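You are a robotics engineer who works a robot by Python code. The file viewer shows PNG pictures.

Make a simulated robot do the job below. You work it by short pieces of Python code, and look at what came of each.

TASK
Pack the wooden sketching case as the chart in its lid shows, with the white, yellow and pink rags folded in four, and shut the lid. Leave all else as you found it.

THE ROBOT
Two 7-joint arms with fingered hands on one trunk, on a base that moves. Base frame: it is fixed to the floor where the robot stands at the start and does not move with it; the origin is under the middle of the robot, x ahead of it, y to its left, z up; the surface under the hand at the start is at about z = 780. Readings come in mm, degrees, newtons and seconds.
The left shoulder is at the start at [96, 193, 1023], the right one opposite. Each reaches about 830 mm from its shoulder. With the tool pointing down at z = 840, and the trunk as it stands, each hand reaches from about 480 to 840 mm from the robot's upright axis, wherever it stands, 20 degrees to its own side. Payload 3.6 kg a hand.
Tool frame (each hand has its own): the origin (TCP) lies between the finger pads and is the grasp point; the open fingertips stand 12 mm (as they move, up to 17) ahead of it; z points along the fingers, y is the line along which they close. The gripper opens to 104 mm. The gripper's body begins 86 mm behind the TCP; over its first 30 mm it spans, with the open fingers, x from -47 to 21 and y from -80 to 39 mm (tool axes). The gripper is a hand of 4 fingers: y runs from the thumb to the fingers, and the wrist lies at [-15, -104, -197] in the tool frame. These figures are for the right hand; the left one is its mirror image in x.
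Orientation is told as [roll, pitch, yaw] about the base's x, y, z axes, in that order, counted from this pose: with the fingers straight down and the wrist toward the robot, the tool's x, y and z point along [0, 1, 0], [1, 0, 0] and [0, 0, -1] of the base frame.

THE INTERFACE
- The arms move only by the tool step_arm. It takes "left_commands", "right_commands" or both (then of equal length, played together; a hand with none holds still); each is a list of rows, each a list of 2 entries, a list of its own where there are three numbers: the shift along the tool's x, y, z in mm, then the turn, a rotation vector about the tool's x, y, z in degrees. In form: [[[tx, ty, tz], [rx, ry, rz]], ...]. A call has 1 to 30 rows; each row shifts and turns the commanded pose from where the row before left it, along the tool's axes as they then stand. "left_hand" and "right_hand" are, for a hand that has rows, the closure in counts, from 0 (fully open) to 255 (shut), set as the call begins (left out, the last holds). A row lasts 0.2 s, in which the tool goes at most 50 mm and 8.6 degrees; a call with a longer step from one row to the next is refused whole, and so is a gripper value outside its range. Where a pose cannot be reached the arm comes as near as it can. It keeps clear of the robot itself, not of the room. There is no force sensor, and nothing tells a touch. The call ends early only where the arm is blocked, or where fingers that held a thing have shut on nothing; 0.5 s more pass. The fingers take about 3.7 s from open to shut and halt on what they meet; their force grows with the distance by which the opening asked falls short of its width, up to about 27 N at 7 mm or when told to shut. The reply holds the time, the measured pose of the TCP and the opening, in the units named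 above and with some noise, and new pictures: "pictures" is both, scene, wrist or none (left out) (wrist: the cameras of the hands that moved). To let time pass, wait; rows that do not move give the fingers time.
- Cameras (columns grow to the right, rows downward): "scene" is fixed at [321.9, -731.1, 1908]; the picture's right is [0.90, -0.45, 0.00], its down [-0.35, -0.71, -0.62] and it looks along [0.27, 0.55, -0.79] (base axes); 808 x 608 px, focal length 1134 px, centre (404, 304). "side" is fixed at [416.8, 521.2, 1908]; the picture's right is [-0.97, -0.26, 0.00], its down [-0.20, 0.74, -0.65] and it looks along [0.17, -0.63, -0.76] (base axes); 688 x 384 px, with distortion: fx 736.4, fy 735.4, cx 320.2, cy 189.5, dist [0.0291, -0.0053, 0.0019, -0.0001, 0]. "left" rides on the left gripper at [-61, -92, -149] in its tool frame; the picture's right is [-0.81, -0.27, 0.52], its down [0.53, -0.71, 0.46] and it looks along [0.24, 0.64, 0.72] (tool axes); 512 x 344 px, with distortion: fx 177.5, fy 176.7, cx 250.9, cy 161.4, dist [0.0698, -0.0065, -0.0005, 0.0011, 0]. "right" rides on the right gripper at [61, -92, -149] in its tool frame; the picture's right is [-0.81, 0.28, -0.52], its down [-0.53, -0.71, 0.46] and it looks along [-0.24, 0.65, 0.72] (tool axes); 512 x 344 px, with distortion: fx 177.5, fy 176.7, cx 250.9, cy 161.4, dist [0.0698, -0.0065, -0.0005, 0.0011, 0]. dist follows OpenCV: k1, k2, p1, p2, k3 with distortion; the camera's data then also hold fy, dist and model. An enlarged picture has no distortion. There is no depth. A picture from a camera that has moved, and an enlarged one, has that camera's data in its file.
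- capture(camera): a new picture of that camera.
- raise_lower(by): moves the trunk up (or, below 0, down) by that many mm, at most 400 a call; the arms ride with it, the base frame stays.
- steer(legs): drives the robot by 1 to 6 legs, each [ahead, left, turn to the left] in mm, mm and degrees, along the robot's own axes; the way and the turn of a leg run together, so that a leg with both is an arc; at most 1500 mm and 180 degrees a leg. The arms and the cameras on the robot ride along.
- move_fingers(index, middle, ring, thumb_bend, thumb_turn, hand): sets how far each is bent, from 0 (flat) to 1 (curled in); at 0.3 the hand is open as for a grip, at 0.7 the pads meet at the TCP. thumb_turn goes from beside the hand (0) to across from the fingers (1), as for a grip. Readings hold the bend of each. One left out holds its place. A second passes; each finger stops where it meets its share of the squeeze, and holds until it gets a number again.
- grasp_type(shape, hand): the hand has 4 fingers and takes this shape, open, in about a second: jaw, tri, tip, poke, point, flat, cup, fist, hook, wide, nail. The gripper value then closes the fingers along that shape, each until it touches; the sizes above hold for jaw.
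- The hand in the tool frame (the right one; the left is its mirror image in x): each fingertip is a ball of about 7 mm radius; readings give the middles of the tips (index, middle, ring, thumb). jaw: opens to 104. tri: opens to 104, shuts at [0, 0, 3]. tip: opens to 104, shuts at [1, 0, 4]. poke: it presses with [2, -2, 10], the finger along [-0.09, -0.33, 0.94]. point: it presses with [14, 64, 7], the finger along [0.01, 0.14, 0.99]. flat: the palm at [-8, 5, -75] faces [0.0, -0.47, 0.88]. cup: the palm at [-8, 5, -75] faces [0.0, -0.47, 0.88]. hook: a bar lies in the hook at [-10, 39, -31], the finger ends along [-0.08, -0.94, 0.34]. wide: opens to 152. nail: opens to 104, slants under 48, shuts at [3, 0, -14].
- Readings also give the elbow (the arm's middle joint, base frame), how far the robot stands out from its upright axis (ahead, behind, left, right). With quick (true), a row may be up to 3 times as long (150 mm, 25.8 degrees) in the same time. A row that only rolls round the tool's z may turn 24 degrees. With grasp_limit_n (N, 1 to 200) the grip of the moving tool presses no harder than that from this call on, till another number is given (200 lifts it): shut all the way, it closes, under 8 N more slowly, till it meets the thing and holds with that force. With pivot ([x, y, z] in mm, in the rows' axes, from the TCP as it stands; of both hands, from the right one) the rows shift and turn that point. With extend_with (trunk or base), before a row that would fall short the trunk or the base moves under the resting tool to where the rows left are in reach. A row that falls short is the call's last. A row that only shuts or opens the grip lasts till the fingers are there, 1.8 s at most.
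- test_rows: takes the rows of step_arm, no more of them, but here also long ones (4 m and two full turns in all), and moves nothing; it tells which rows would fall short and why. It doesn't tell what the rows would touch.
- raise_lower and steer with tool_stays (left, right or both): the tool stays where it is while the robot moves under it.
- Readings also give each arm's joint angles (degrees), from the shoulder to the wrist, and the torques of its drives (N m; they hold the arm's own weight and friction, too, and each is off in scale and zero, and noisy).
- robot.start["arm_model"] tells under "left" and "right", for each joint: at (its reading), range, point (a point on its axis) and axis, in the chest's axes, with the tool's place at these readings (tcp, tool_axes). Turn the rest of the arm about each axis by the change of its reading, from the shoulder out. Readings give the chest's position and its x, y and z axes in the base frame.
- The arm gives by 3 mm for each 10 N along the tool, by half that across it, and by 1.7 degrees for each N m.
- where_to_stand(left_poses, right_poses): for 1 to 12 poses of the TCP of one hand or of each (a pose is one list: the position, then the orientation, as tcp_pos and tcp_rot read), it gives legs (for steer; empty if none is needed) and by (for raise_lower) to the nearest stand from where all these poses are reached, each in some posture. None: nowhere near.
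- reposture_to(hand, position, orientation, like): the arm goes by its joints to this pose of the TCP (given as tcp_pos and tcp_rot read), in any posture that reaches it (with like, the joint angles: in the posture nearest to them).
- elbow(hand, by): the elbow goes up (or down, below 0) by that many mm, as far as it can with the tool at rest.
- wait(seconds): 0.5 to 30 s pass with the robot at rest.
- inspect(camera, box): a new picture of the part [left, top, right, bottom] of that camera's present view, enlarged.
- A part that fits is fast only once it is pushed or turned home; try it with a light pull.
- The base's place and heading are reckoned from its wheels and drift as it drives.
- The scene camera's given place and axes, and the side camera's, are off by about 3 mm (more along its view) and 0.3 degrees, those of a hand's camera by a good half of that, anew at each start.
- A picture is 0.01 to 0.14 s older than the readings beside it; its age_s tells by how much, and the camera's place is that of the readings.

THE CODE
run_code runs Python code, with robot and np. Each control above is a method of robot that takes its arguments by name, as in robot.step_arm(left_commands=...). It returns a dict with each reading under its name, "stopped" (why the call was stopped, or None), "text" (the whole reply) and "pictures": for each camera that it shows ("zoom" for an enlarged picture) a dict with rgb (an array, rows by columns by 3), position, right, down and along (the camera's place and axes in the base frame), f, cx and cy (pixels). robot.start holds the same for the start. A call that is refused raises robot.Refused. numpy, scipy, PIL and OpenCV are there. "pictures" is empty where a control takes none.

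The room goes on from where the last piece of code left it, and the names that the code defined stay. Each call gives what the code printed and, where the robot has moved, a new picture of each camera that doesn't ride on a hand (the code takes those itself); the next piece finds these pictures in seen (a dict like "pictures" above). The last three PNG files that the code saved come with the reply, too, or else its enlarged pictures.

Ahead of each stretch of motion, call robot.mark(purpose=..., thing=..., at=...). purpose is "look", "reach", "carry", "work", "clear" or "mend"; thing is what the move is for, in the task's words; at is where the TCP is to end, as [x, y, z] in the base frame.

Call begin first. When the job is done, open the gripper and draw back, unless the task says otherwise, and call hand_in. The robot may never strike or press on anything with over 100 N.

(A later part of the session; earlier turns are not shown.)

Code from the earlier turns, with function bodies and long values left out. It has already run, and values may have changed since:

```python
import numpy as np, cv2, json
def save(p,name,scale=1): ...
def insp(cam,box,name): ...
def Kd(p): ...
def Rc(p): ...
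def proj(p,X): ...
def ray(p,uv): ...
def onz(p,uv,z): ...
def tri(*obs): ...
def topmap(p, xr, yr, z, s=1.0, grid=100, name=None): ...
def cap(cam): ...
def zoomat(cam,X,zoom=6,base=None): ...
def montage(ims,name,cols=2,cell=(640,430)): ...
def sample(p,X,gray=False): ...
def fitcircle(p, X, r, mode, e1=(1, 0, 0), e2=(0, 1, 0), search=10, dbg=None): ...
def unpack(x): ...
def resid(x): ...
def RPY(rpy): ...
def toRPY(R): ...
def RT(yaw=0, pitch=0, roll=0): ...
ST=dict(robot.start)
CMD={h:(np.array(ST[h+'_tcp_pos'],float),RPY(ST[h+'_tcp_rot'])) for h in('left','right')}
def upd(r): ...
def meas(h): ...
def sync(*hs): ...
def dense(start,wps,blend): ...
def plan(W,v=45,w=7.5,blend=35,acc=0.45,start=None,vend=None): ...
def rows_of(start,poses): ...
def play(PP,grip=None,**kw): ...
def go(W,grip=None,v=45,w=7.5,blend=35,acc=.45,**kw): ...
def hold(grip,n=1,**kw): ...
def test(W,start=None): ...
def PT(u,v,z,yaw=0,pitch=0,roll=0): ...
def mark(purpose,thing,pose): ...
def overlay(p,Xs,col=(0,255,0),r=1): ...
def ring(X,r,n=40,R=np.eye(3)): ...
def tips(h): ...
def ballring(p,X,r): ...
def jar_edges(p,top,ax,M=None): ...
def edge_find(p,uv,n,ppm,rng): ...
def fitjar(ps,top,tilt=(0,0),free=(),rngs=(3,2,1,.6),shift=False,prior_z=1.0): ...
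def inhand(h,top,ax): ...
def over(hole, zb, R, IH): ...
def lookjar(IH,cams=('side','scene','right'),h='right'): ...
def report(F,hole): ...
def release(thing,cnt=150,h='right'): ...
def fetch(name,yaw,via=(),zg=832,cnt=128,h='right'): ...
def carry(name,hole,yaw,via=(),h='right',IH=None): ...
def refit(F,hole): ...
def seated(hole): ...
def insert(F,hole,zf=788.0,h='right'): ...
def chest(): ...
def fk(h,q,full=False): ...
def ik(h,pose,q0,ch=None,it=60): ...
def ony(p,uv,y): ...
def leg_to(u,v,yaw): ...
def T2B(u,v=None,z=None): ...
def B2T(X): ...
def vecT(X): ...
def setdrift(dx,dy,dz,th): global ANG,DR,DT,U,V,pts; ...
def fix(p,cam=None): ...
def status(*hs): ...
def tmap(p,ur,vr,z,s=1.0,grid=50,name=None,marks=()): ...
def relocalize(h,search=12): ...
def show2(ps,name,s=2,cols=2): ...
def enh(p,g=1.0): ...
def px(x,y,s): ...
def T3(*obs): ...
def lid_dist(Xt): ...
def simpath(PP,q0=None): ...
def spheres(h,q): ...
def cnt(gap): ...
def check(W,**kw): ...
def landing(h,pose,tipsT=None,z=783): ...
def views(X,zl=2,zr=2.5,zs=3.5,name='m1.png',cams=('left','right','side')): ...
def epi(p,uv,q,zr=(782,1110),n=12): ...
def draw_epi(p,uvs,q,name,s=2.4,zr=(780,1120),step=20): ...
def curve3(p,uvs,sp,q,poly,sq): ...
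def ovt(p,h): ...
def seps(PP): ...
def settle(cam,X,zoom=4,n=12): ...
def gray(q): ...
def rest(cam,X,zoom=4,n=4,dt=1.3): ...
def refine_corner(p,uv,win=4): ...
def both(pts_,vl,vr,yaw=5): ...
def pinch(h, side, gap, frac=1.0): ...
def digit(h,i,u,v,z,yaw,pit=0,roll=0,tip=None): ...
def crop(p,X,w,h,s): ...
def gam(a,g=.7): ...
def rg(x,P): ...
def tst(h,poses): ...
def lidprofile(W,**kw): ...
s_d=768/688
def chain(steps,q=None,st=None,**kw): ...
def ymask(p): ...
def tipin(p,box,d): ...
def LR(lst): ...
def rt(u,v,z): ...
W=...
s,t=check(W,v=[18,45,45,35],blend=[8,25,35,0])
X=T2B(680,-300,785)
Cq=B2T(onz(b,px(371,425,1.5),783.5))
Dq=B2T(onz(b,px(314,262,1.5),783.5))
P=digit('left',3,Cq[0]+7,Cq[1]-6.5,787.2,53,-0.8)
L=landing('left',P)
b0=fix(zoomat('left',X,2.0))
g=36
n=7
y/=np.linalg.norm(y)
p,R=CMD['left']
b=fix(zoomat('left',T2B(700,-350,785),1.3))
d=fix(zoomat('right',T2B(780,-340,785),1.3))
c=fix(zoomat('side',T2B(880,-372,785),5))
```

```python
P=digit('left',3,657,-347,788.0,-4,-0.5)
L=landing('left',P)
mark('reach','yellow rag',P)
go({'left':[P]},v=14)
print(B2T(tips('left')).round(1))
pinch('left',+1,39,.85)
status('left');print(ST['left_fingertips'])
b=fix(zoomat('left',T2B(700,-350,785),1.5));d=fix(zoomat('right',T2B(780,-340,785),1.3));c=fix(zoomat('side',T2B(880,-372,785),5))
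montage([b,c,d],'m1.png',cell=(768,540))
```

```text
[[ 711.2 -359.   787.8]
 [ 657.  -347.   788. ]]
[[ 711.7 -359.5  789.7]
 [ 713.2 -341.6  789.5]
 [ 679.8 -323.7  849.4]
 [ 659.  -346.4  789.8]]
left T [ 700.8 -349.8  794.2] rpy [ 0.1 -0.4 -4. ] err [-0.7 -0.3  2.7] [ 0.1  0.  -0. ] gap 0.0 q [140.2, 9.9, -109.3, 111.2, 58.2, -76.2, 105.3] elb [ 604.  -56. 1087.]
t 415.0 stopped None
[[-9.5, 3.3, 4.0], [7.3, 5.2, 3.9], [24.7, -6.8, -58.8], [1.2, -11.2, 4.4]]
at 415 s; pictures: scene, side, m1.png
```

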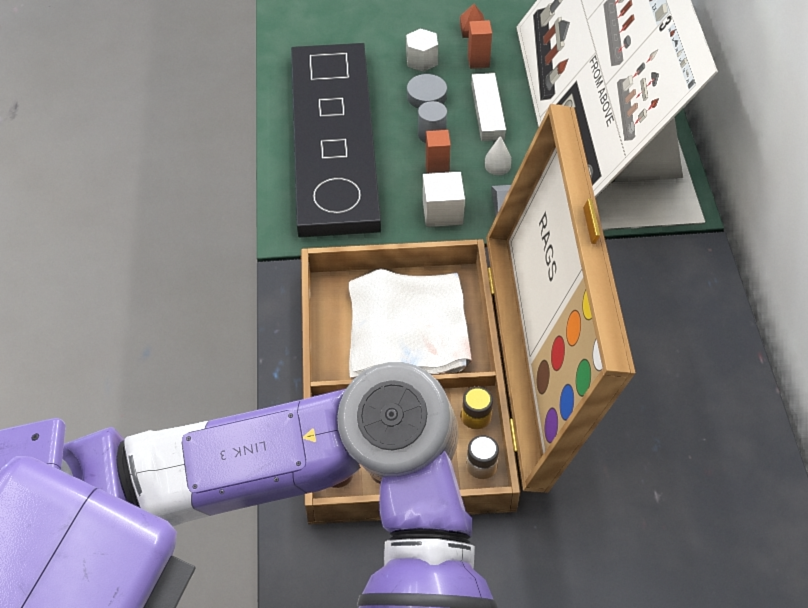

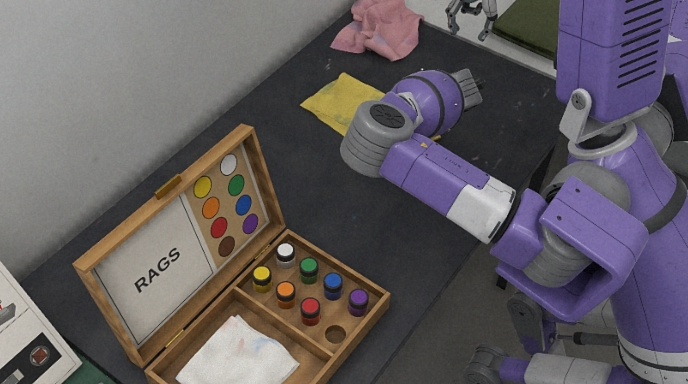

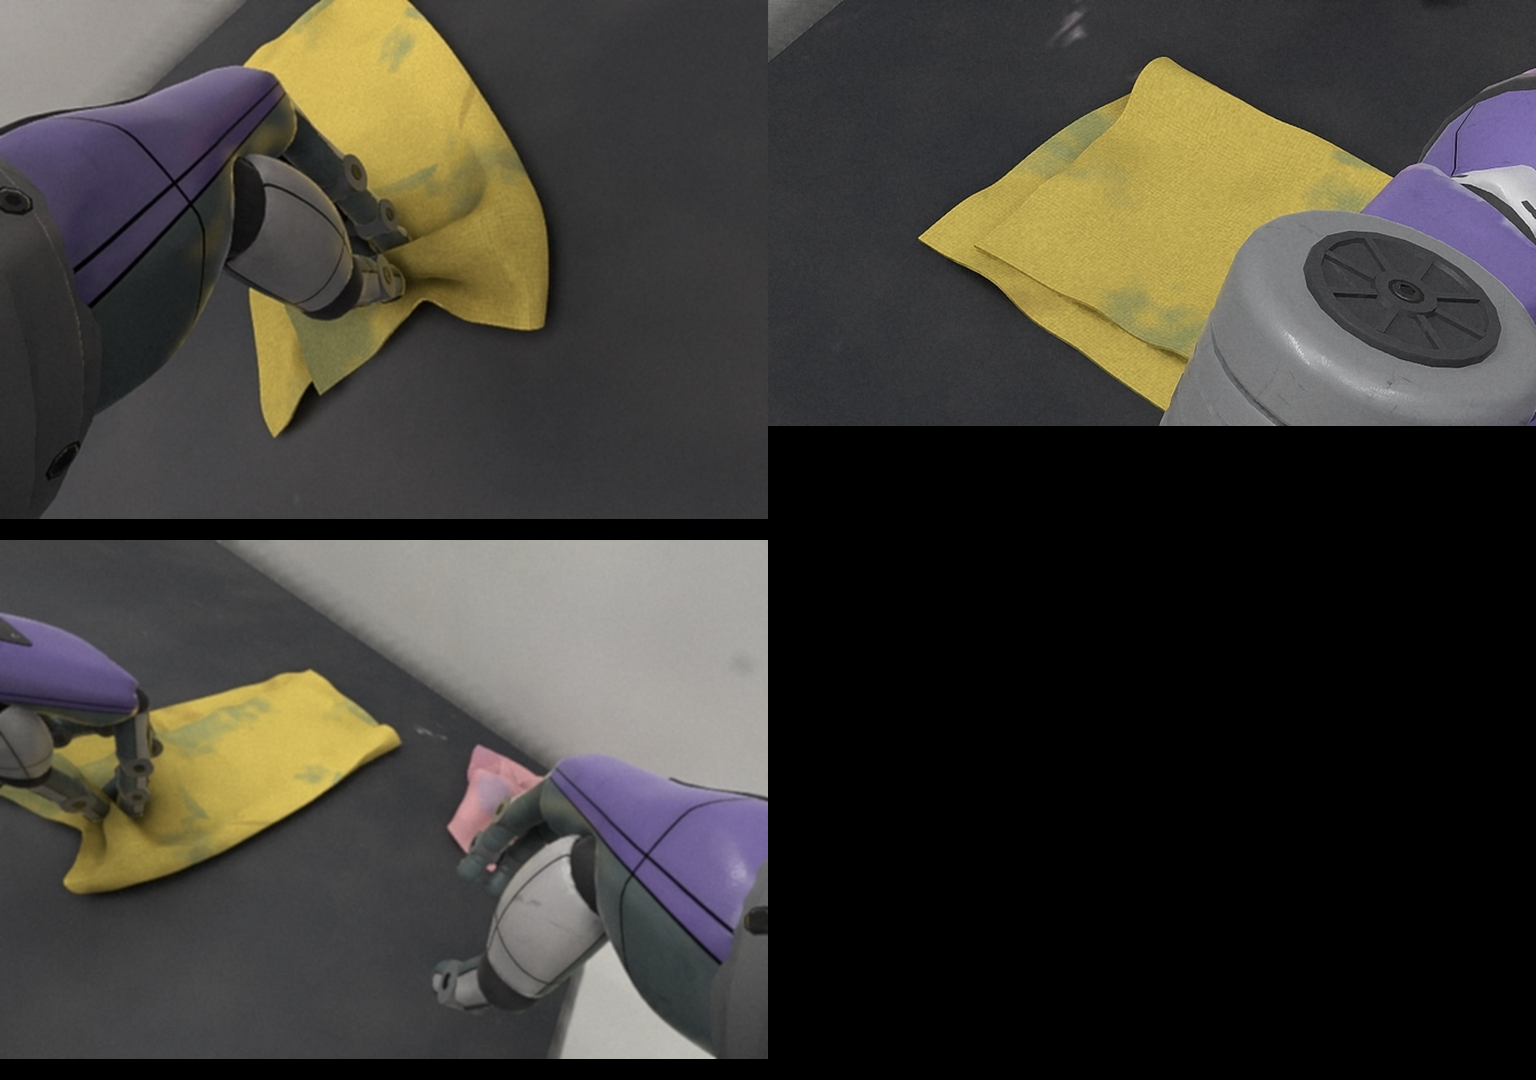

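```python
print(B2T(onz(b,px(275,437,1.5),783.5)).round(1))
mark('work','yellow rag',PT(900,-368,812))
go({'left':[PT(712,-351,835,-4,-2),PT(748,-354,878,-4,-5)]},v=18,blend=20)
status('left')
b=fix(zoomat('left',T2B(760,-350,830),1.5));d=fix(zoomat('right',T2B(780,-350,820),1.8));c=fix(zoomat('side',T2B(850,-372,800),4))
montage([b,c,d],'m1.png',cell=(768,540))
```

```text
[ 661.2 -269.8  783.6]
left T [ 748.  -354.6  876.9] rpy [ 0.1 -4.9 -3.9] err [-0.  -0.6 -1.1] [0.1 0.  0.1] gap 0.0 q [147.6, 11.0, -103.7, 104.2, 64.7, -76.2, 95.2] elb [ 592.  -51. 1124.]
t 417.2 stopped None
at 417 s; pictures: scene, side, m1.png
```

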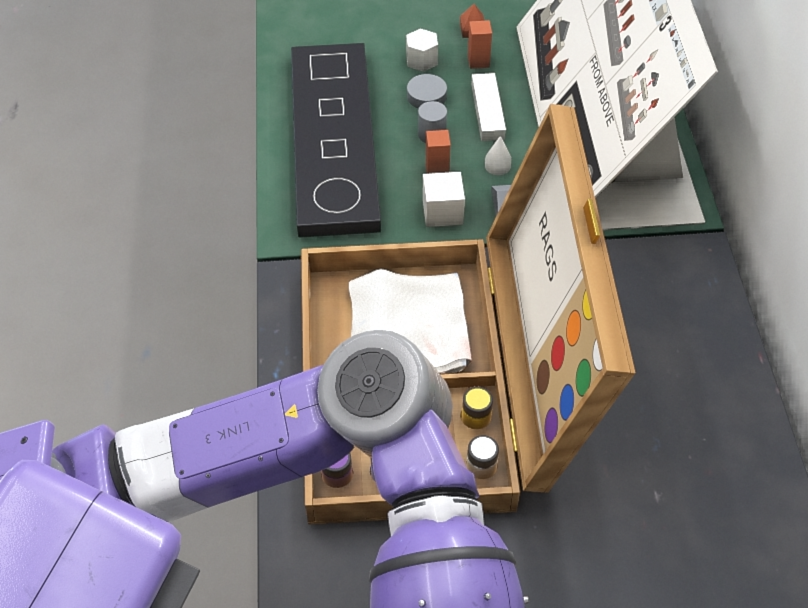

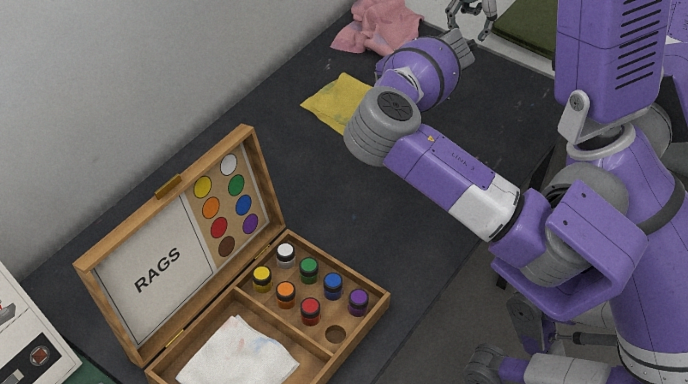

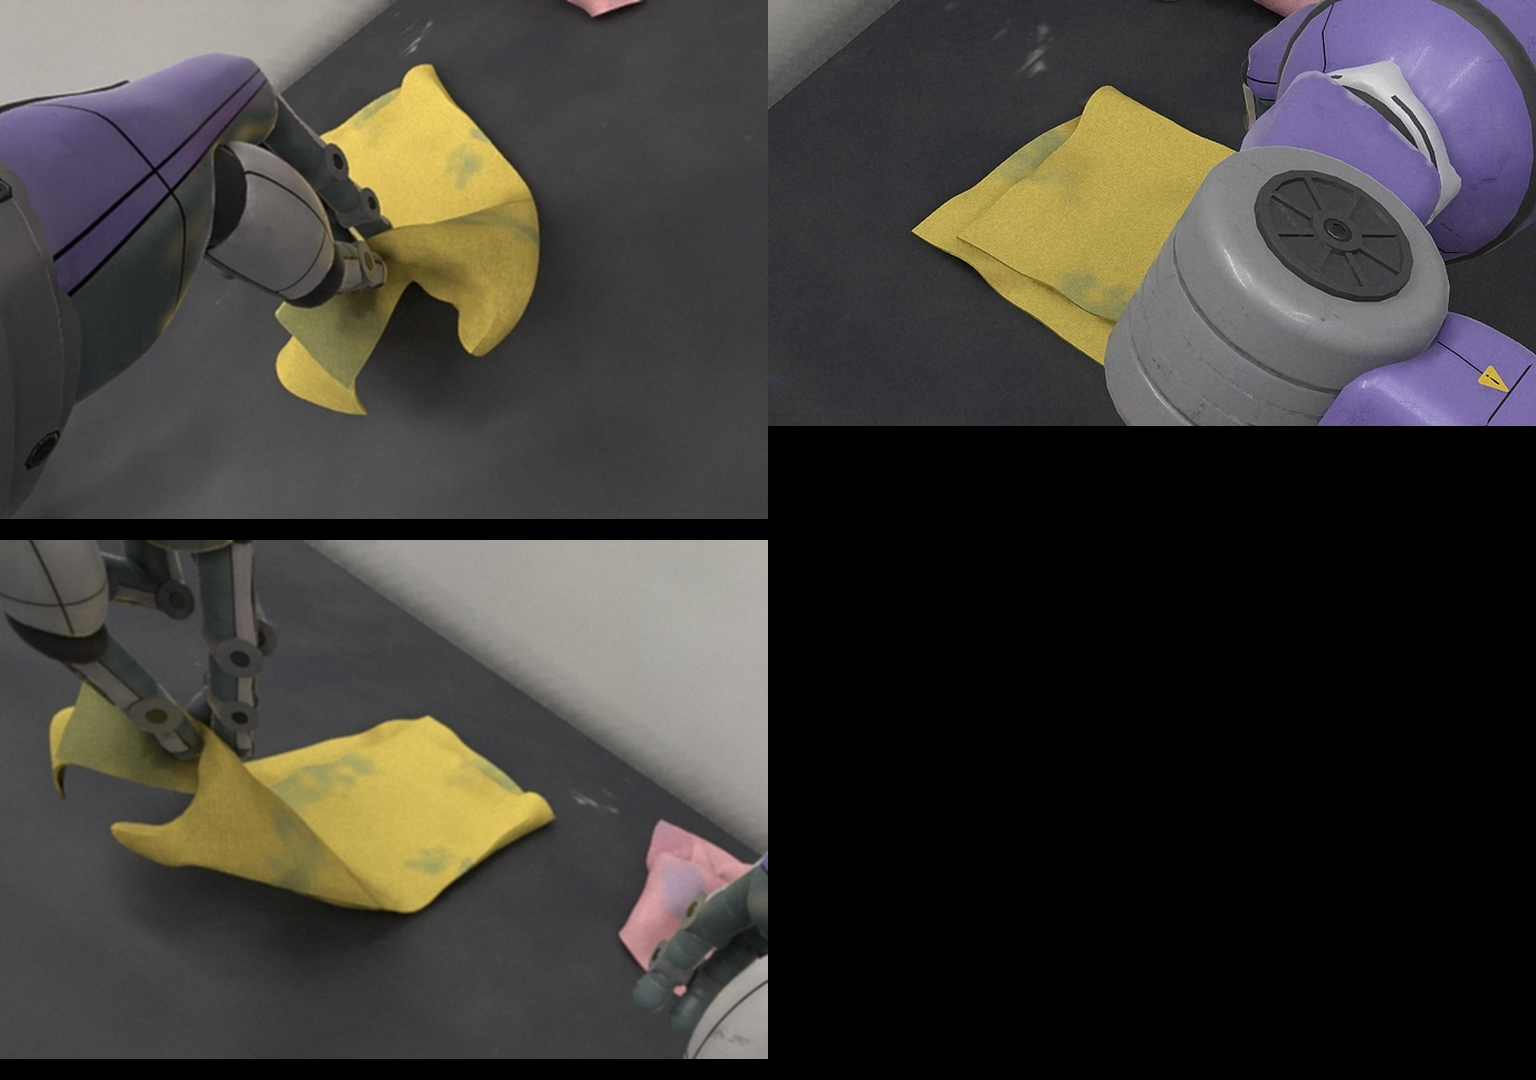

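```python
W={'left':[PT(800,-358,893,-4,-8),PT(858,-363,868,-4,-12),PT(893,-367,822,-4,-15)]}
s,t=check(W,v=20,blend=25);assert s['ik']<2 and 'short' not in t
go(W,v=20,blend=25)
status('left')
b=fix(zoomat('left',T2B(860,-370,800),1.4));d=fix(zoomat('right',T2B(880,-370,800),2.6));c=fix(zoomat('side',T2B(890,-372,800),5))
montage([b,c,d],'m1.png',cell=(768,540))
```

```text
{'ik': 0, 'lid': 159, 'arms': 138, 'wall': 137, 'q': {'left': array([ 136.,    3., -111.,   74.,   50.,  -59.,   87.])}, 'elb': {'left': array([ 610.,  -95., 1060.])}} every row is in reach
left T [ 893.5 -367.   821.1] rpy [  0.  -15.2  -3.9] err [ 0.5 -0.  -0.9] [-0.1 -0.2  0.1] gap 0.0 q [135.5, 2.4, -111.0, 73.8, 49.1, -58.8, 87.9] elb [ 609.  -97. 1061.]
t 419.8 stopped None
at 420 s; pictures: scene, side, m1.png
```

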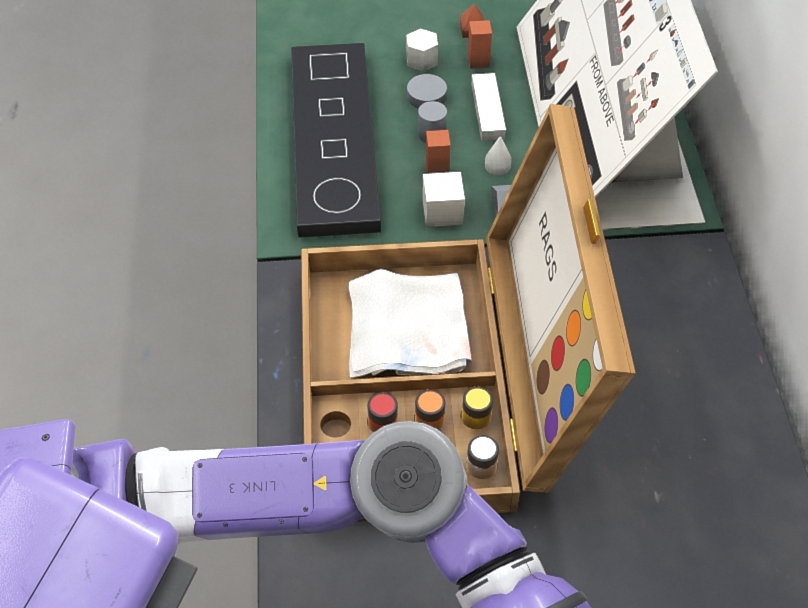

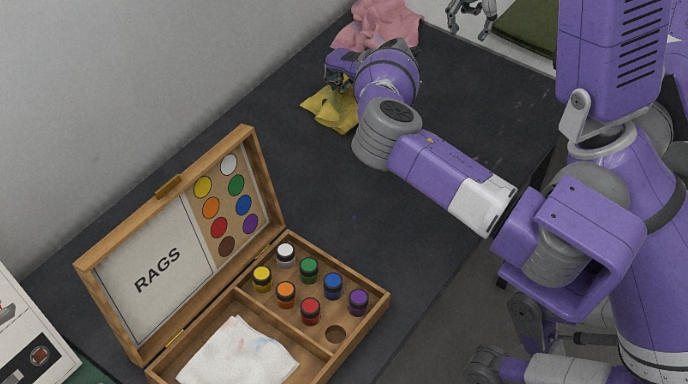

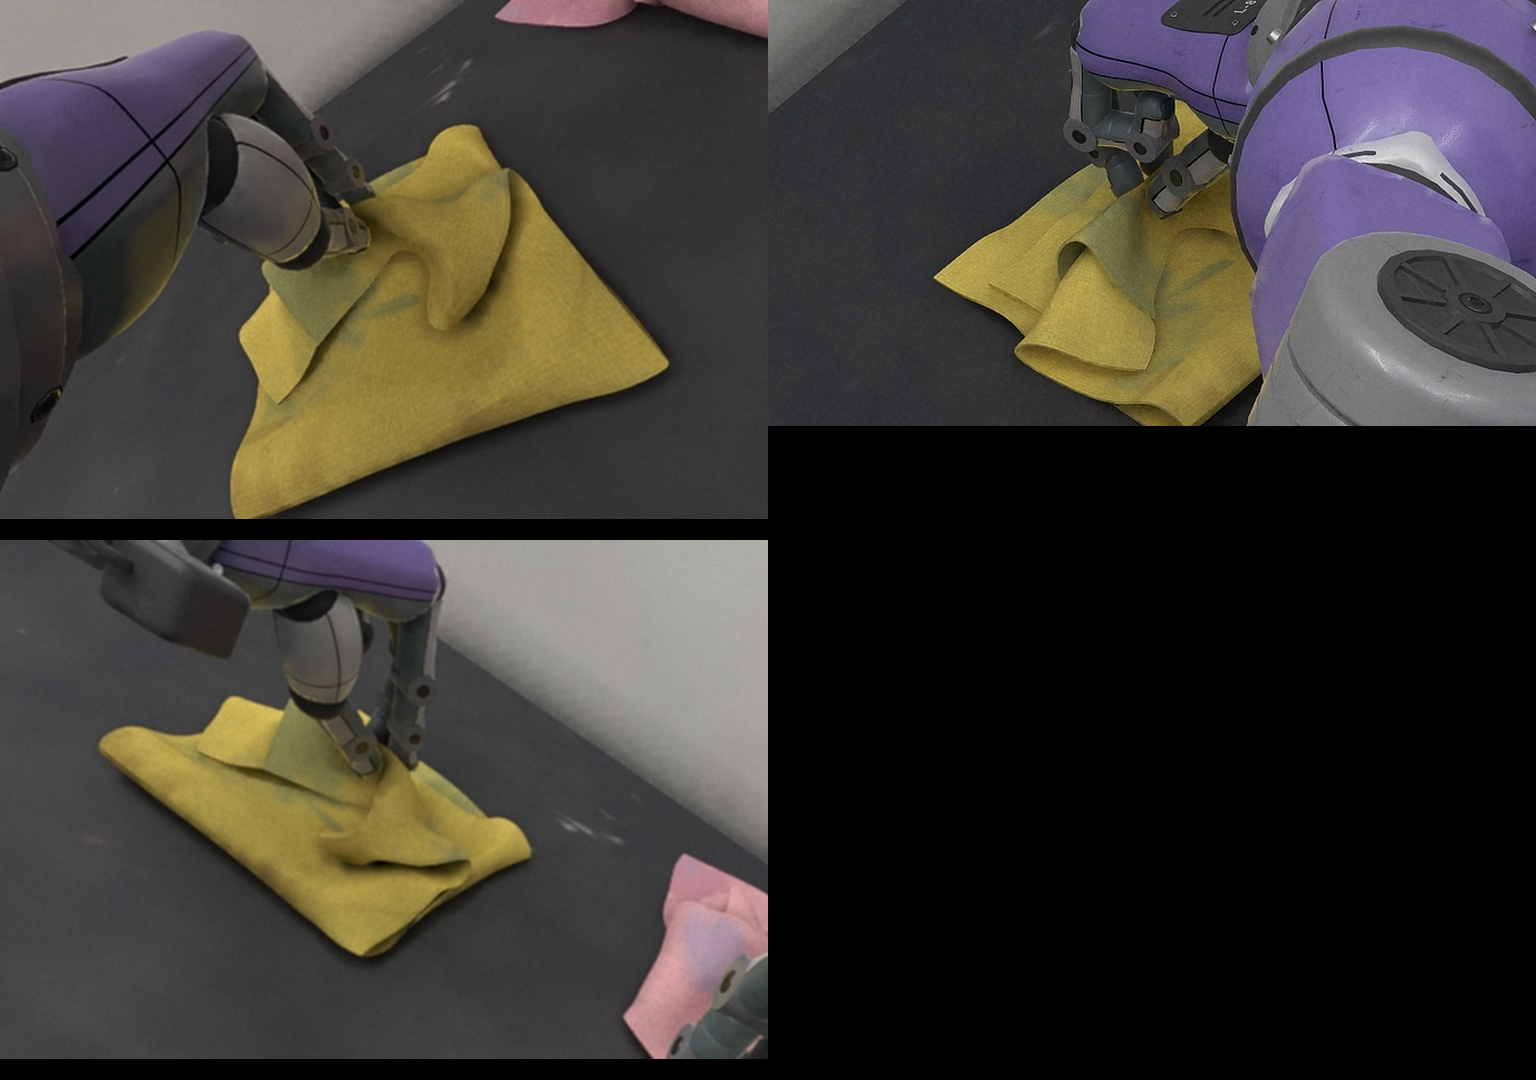

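```python
for uv in[(668,367),(560,402),(400,455),(250,515)]: print('spine',B2T(onz(b,px(*uv,1.5),789)).round(1))
for uv in[(934,277),(989,284),(1040,205),(1100,165)]: print('far',B2T(onz(c,px(uv[0]-768,uv[1],s_d),785)).round(1))
print('far crease',B2T(onz(b,px(470,126,1.5),795)).round(1))
```

```text
spine [ 801.  -434.5  789.1]
spine [ 804.5 -403.6  789.1]
spine [ 810.5 -347.4  789.1]
spine [ 814.8 -279.5  789.1]
far [ 949.5 -296.7  785.1]
far [ 929.4 -306.7  785.1]
far [ 941.2 -356.3  785.1]
far [ 936.1 -390.5  785.1]
far crease [ 922.5 -438.4  795.1]
at 420 s; pictures: none, as the robot has not moved
```

```python
go({'left':[PT(878,-365,824,-4,-15),PT(862,-364,814,-4,-15)]},v=10,blend=8)
b=fix(zoomat('left',T2B(850,-370,800),1.4));d=fix(zoomat('right',T2B(860,-370,800),2.6));c=fix(zoomat('side',T2B(870,-372,800),5))
montage([b,c,d,tmap(b,(760,980),(-470,-250),789,s=2.4)],'m1.png',cell=(768,540))
```

```text
at 421 s; pictures: scene, side, m1.png
```

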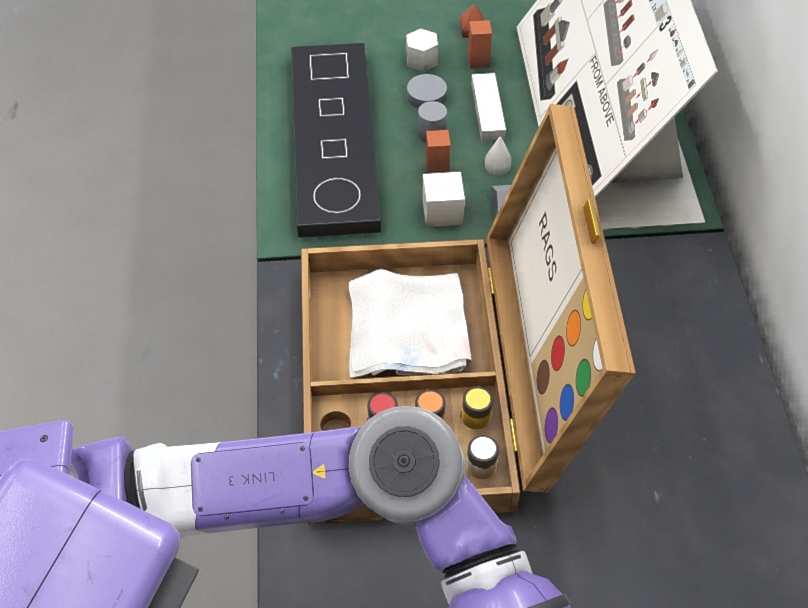

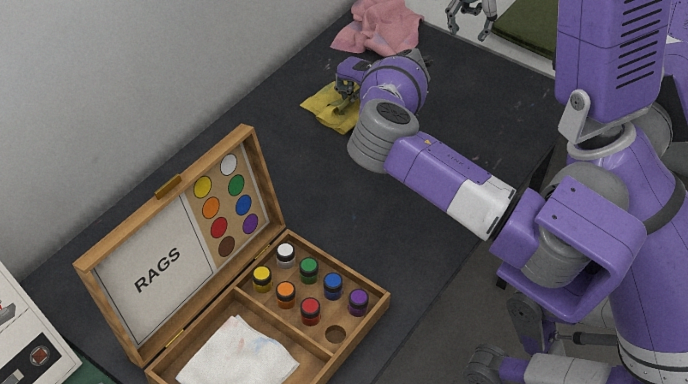

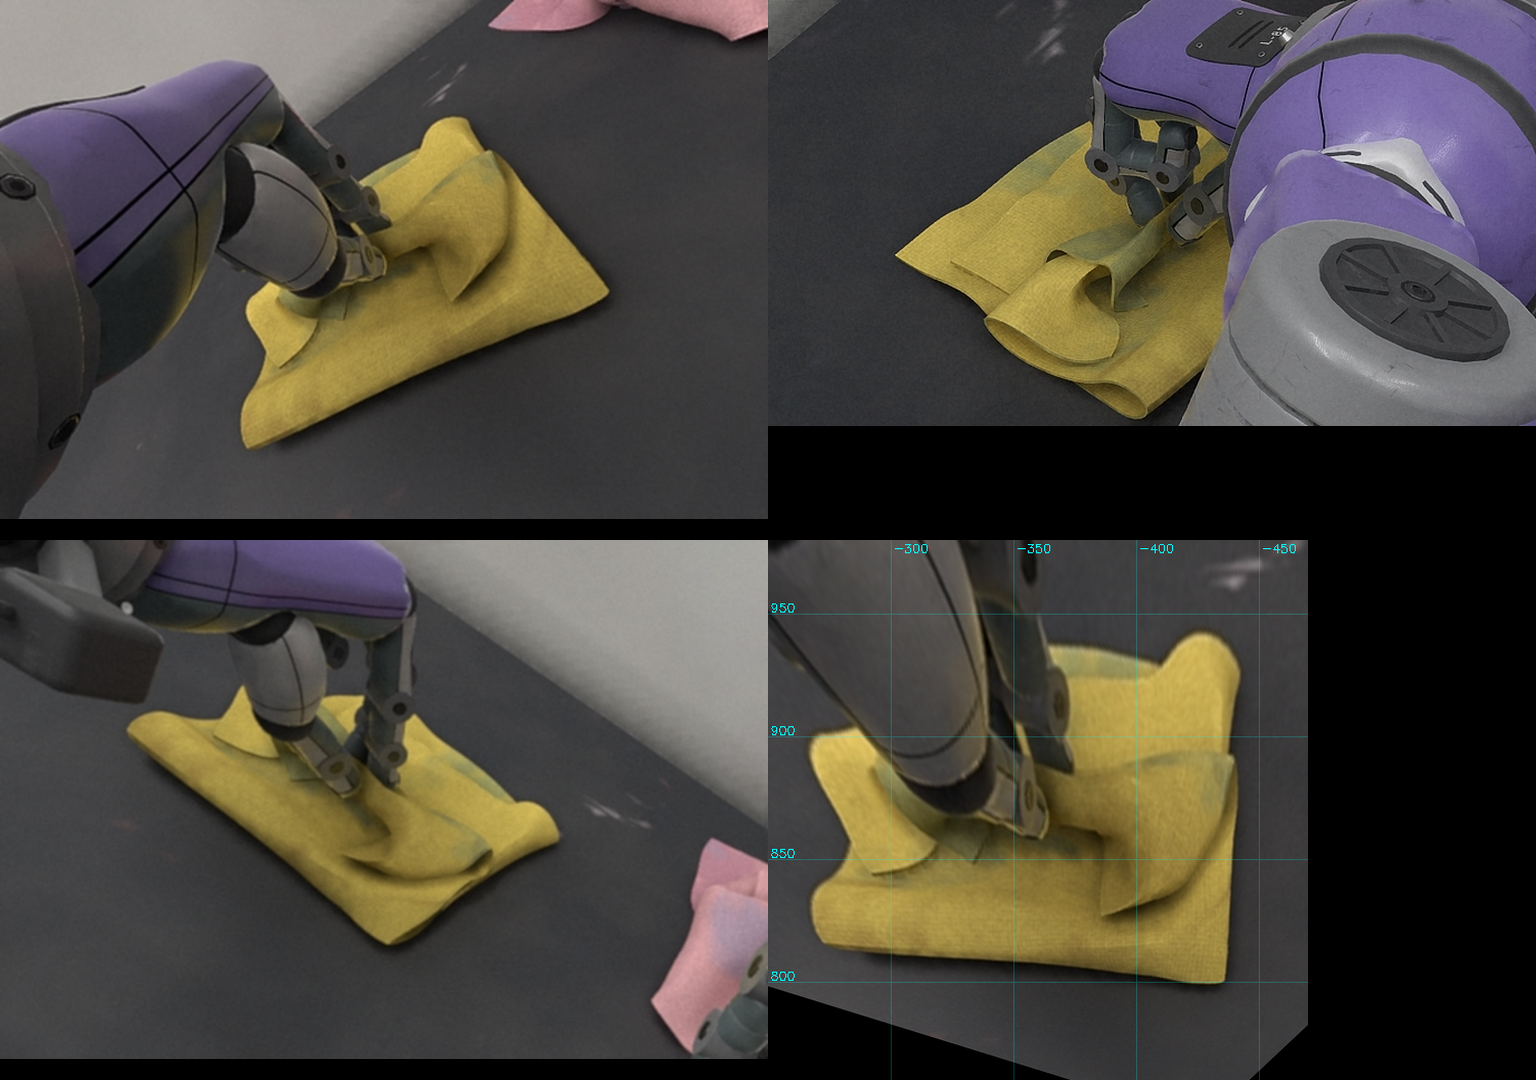

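```python
mark('mend','yellow rag',PT(865,-364,815))
go({'left':[PT(850,-363,855,-4,-10),PT(808,-360,878,-4,0),PT(765,-356,866,-4,5)]},v=18,blend=20)
b=fix(zoomat('left',T2B(800,-360,820),1.4));d=fix(zoomat('right',T2B(810,-360,820),2.2));c=fix(zoomat('side',T2B(870,-372,800),5))
montage([b,c,d],'m1.png',cell=(768,540))
```

```text
at 424 s; pictures: scene, side, m1.png
```

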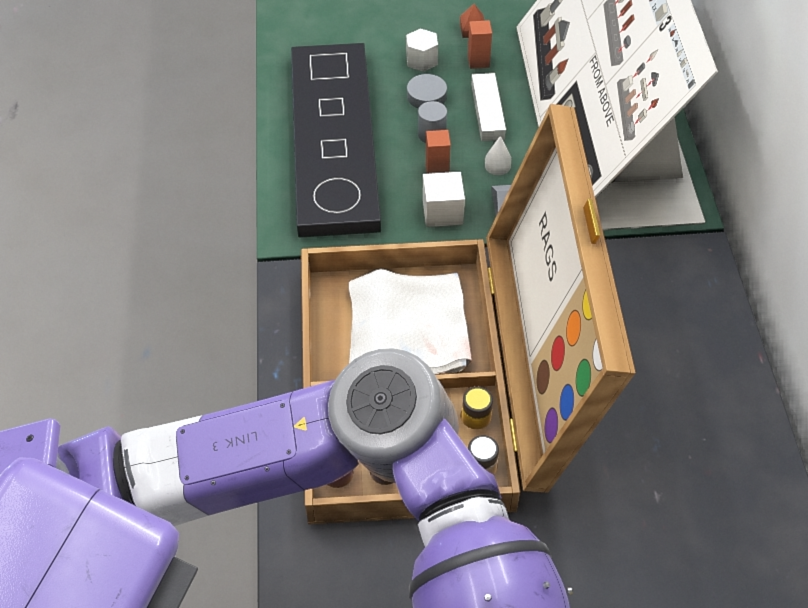

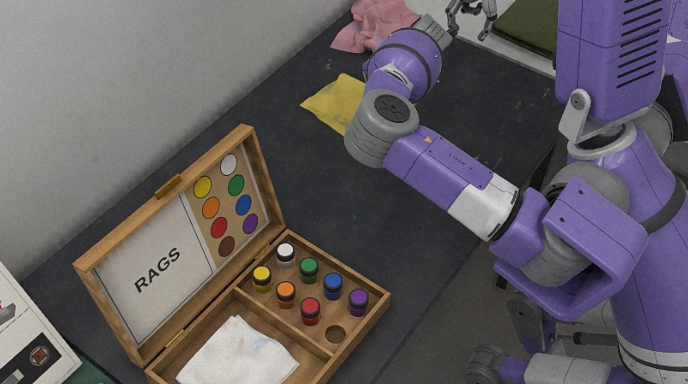

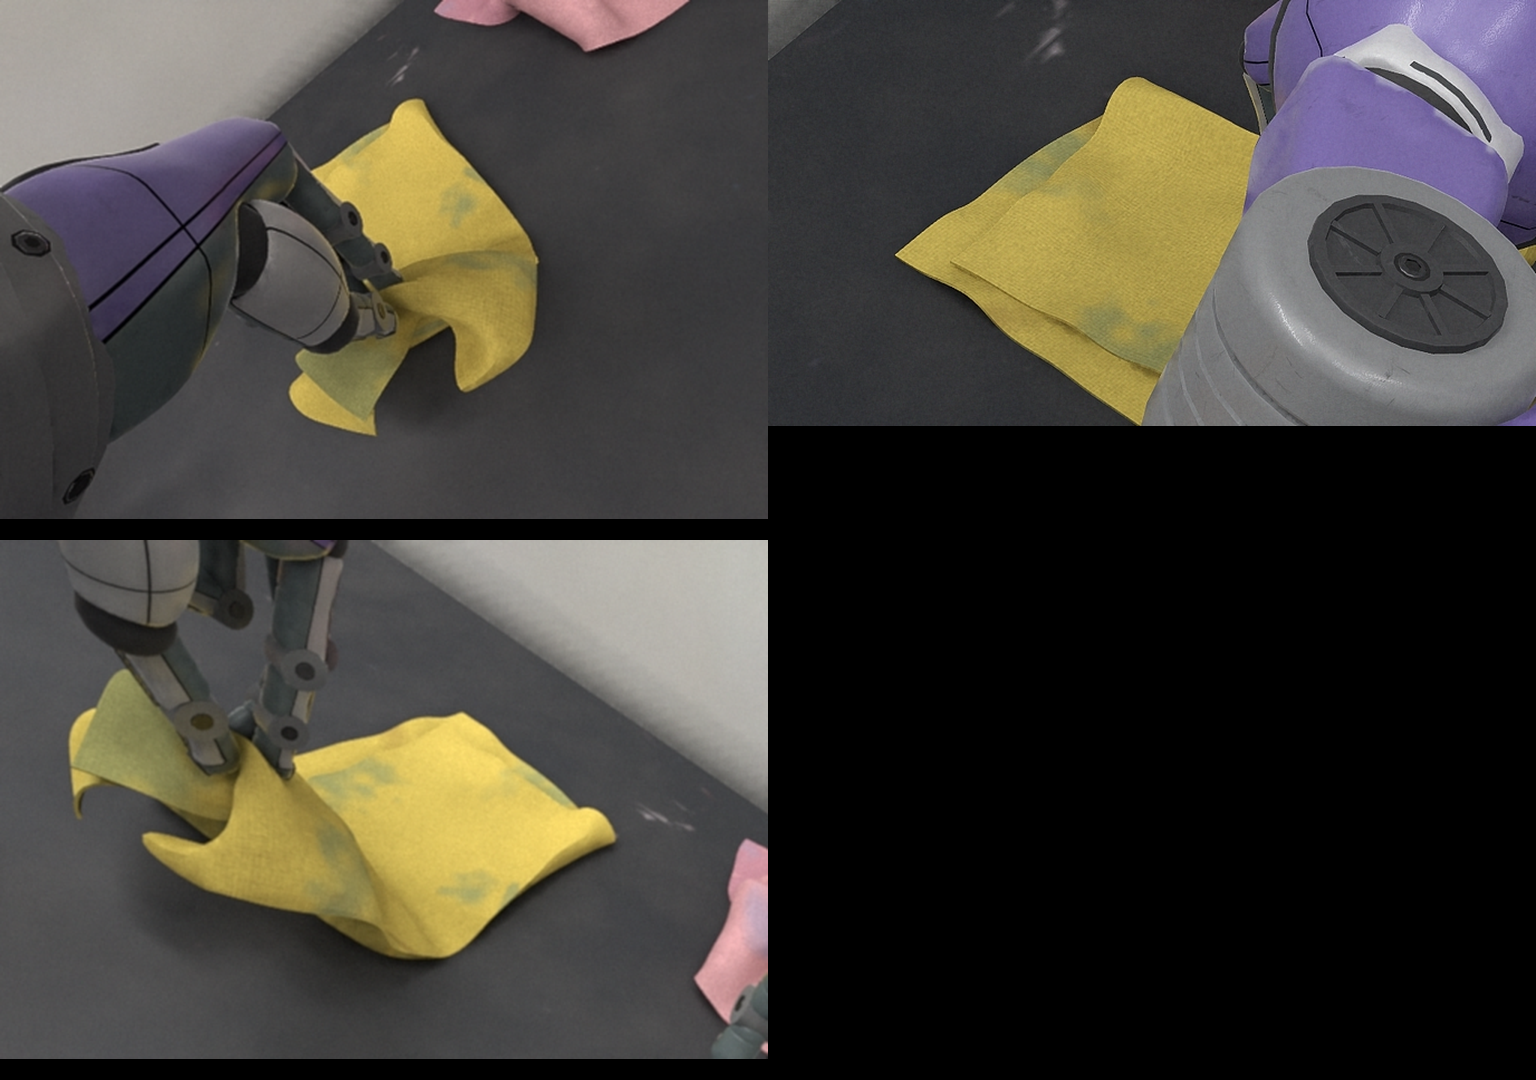

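```python
mark('work','yellow rag',PT(862,-364,816))
go({'left':[PT(778,-357,846,-4,2),PT(815,-360,833,-4,-5),PT(855,-364,820,-4,-14)]},v=14,blend=15)
b=fix(zoomat('left',T2B(840,-370,800),1.3));d=fix(zoomat('right',T2B(850,-370,800),2.4));c=fix(zoomat('side',T2B(870,-372,800),5))
montage([b,c,d,tmap(b,(750,970),(-470,-250),789,s=2.4)],'m1.png',cell=(768,540))
```

```text
at 426 s; pictures: scene, side, m1.png
```

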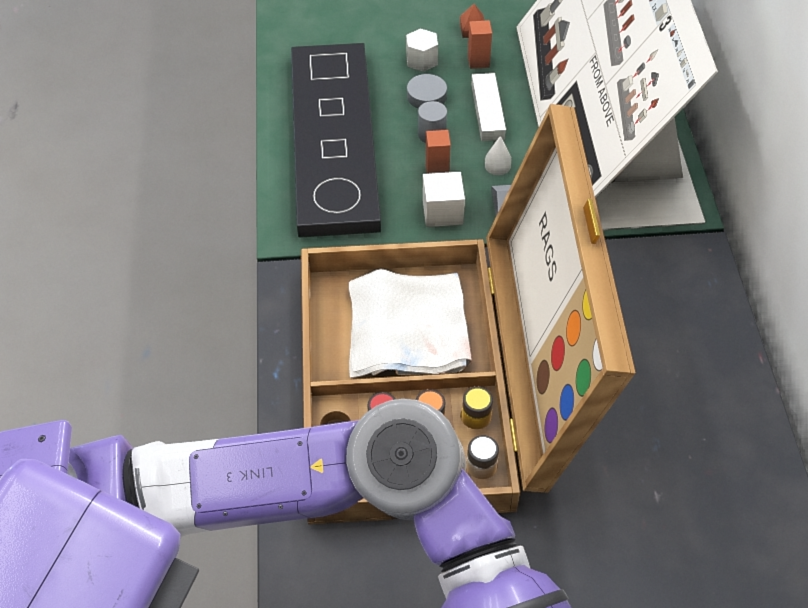

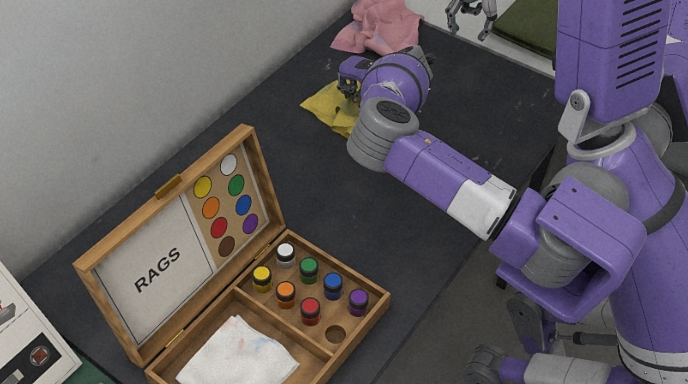

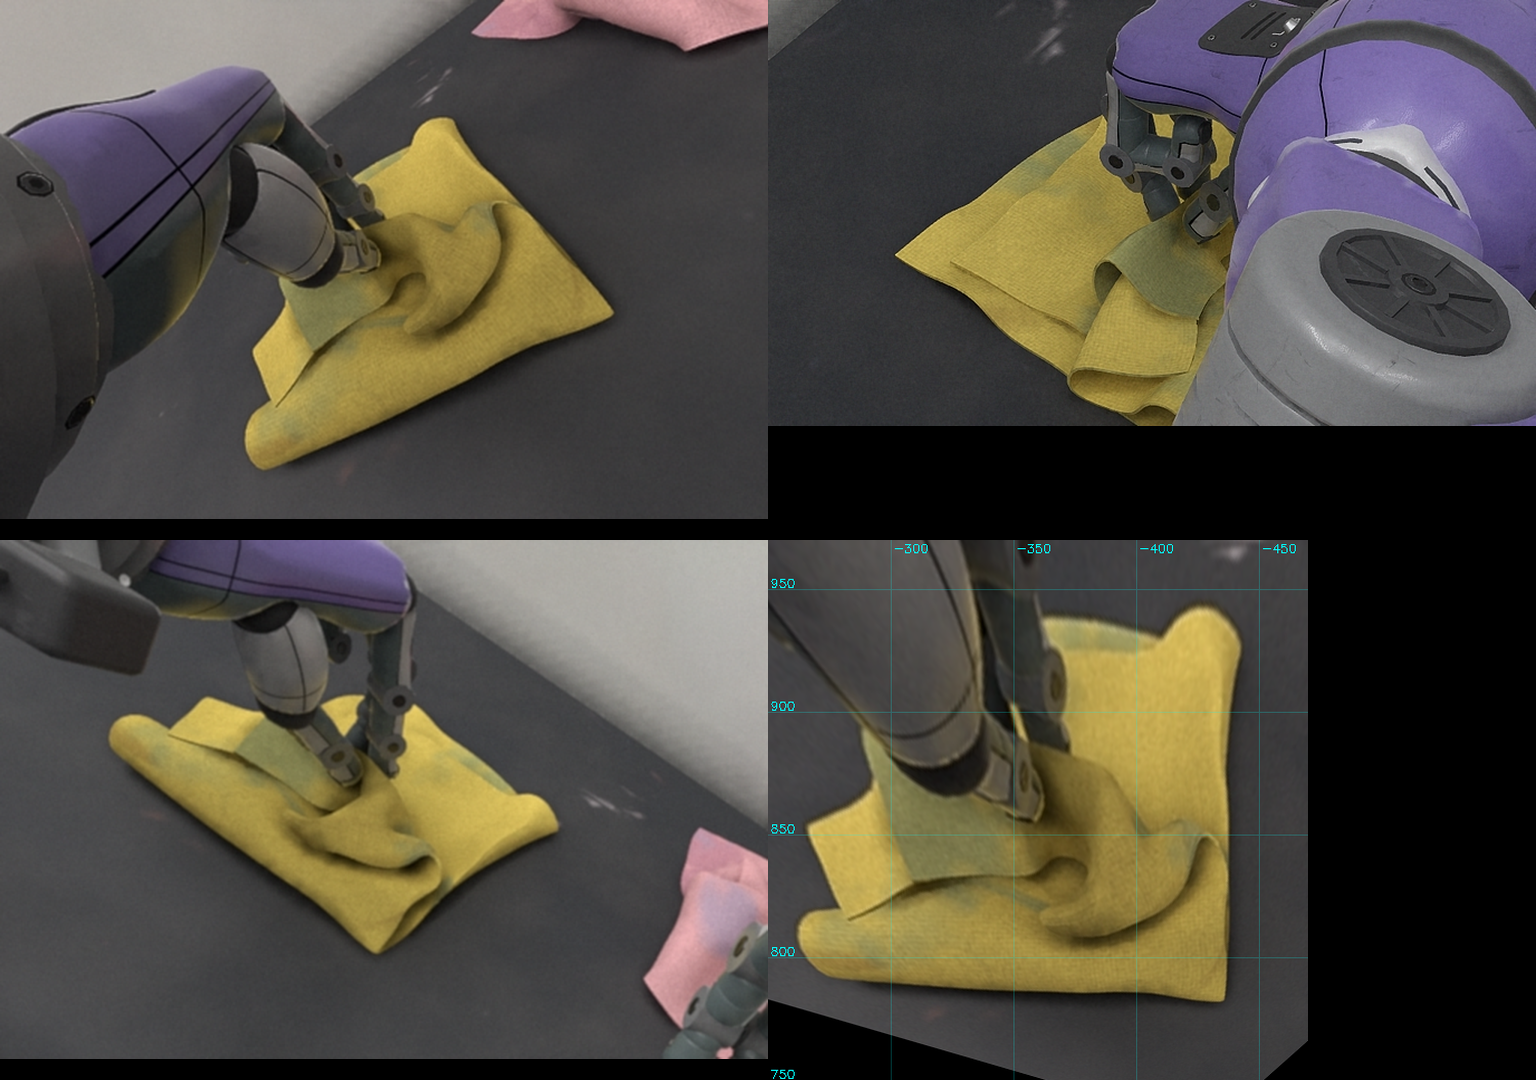

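```python
mark('clear','yellow rag',PT(875,-365,825))
g=36;n=7;p,R=CMD['left'];y=R[:,1].copy()
play({'left':[(p+y*g/2*min(1,(i+1.2)/n),R) for i in range(n)]},{'left':cnt(g)})
status('left');print(B2T(tips('left')).round(1))
b=fix(zoomat('left',T2B(860,-370,800),1.3));d=fix(zoomat('right',T2B(860,-370,800),2.4));c=fix(zoomat('side',T2B(870,-372,800),5))
montage([b,c,d,tmap(b,(750,970),(-470,-250),789,s=2.4)],'m1.png',cell=(768,540))
```

```text
left T [ 872.1 -365.6  823.7] rpy [ -0.1 -14.2  -4. ] err [-0.3 -0.4 -0.6] [-0.2 -0.1 -0.1] gap 38.2 q [137.6, 4.1, -111.1, 79.9, 49.9, -61.5, 90.4] elb [ 609.  -87. 1069.]
t 428.3 stopped None
[[ 896.6 -376.8  826.1]
 [ 898.2 -358.6  826.3]
 [ 853.7 -338.6  875.8]
 [ 848.1 -364.2  813.9]]
at 428 s; pictures: scene, side, m1.png
```

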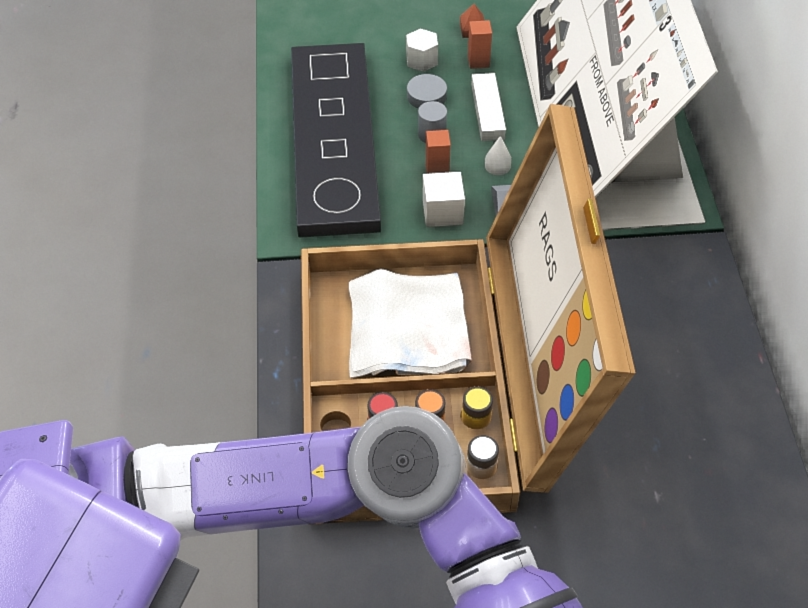

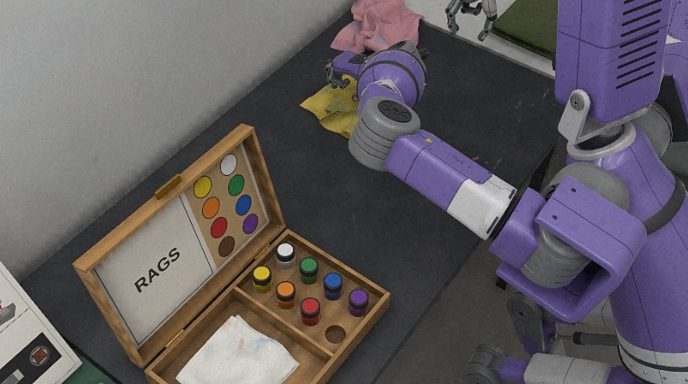

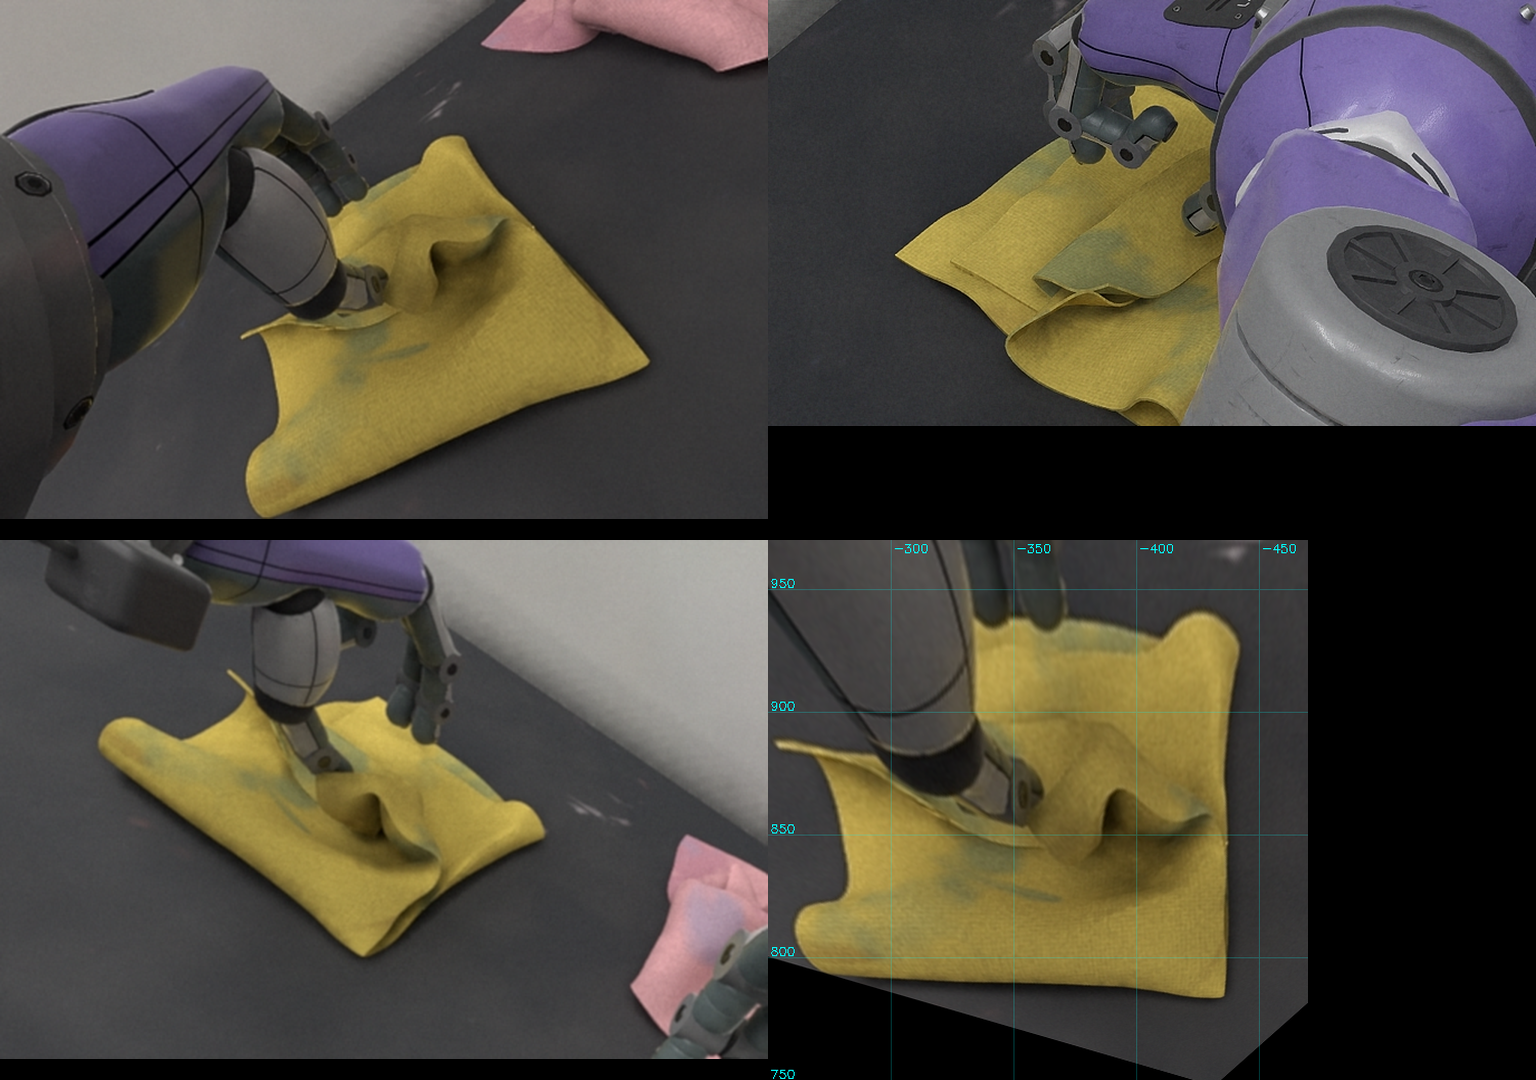

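```python
W={'left':[digit('left',3,880,-366,809,-4,-16),digit('left',3,928,-369,804,-4,-20)]}
s,t=check(W,v=16);assert s['ik']<2 and 'short' not in t and s['wall']>30
mark('work','yellow rag',W['left'][-1])
go(W,v=16,blend=15)
b=fix(zoomat('left',T2B(880,-370,800),1.2));d=fix(zoomat('right',T2B(860,-370,800),2.4));c=fix(zoomat('side',T2B(870,-372,800),5))
montage([b,c,d,tmap(d,(750,970),(-470,-250),789,s=2.4)],'m1.png',cell=(768,540))
```

```text
{'ik': 0, 'lid': 158, 'arms': 148, 'wall': 82, 'q': {'left': array([ 132.,   -3., -113.,   57.,   47.,  -50.,   83.])}, 'elb': {'left': array([ 609., -127., 1037.])}} every row is in reach
at 430 s; pictures: scene, side, m1.png
```

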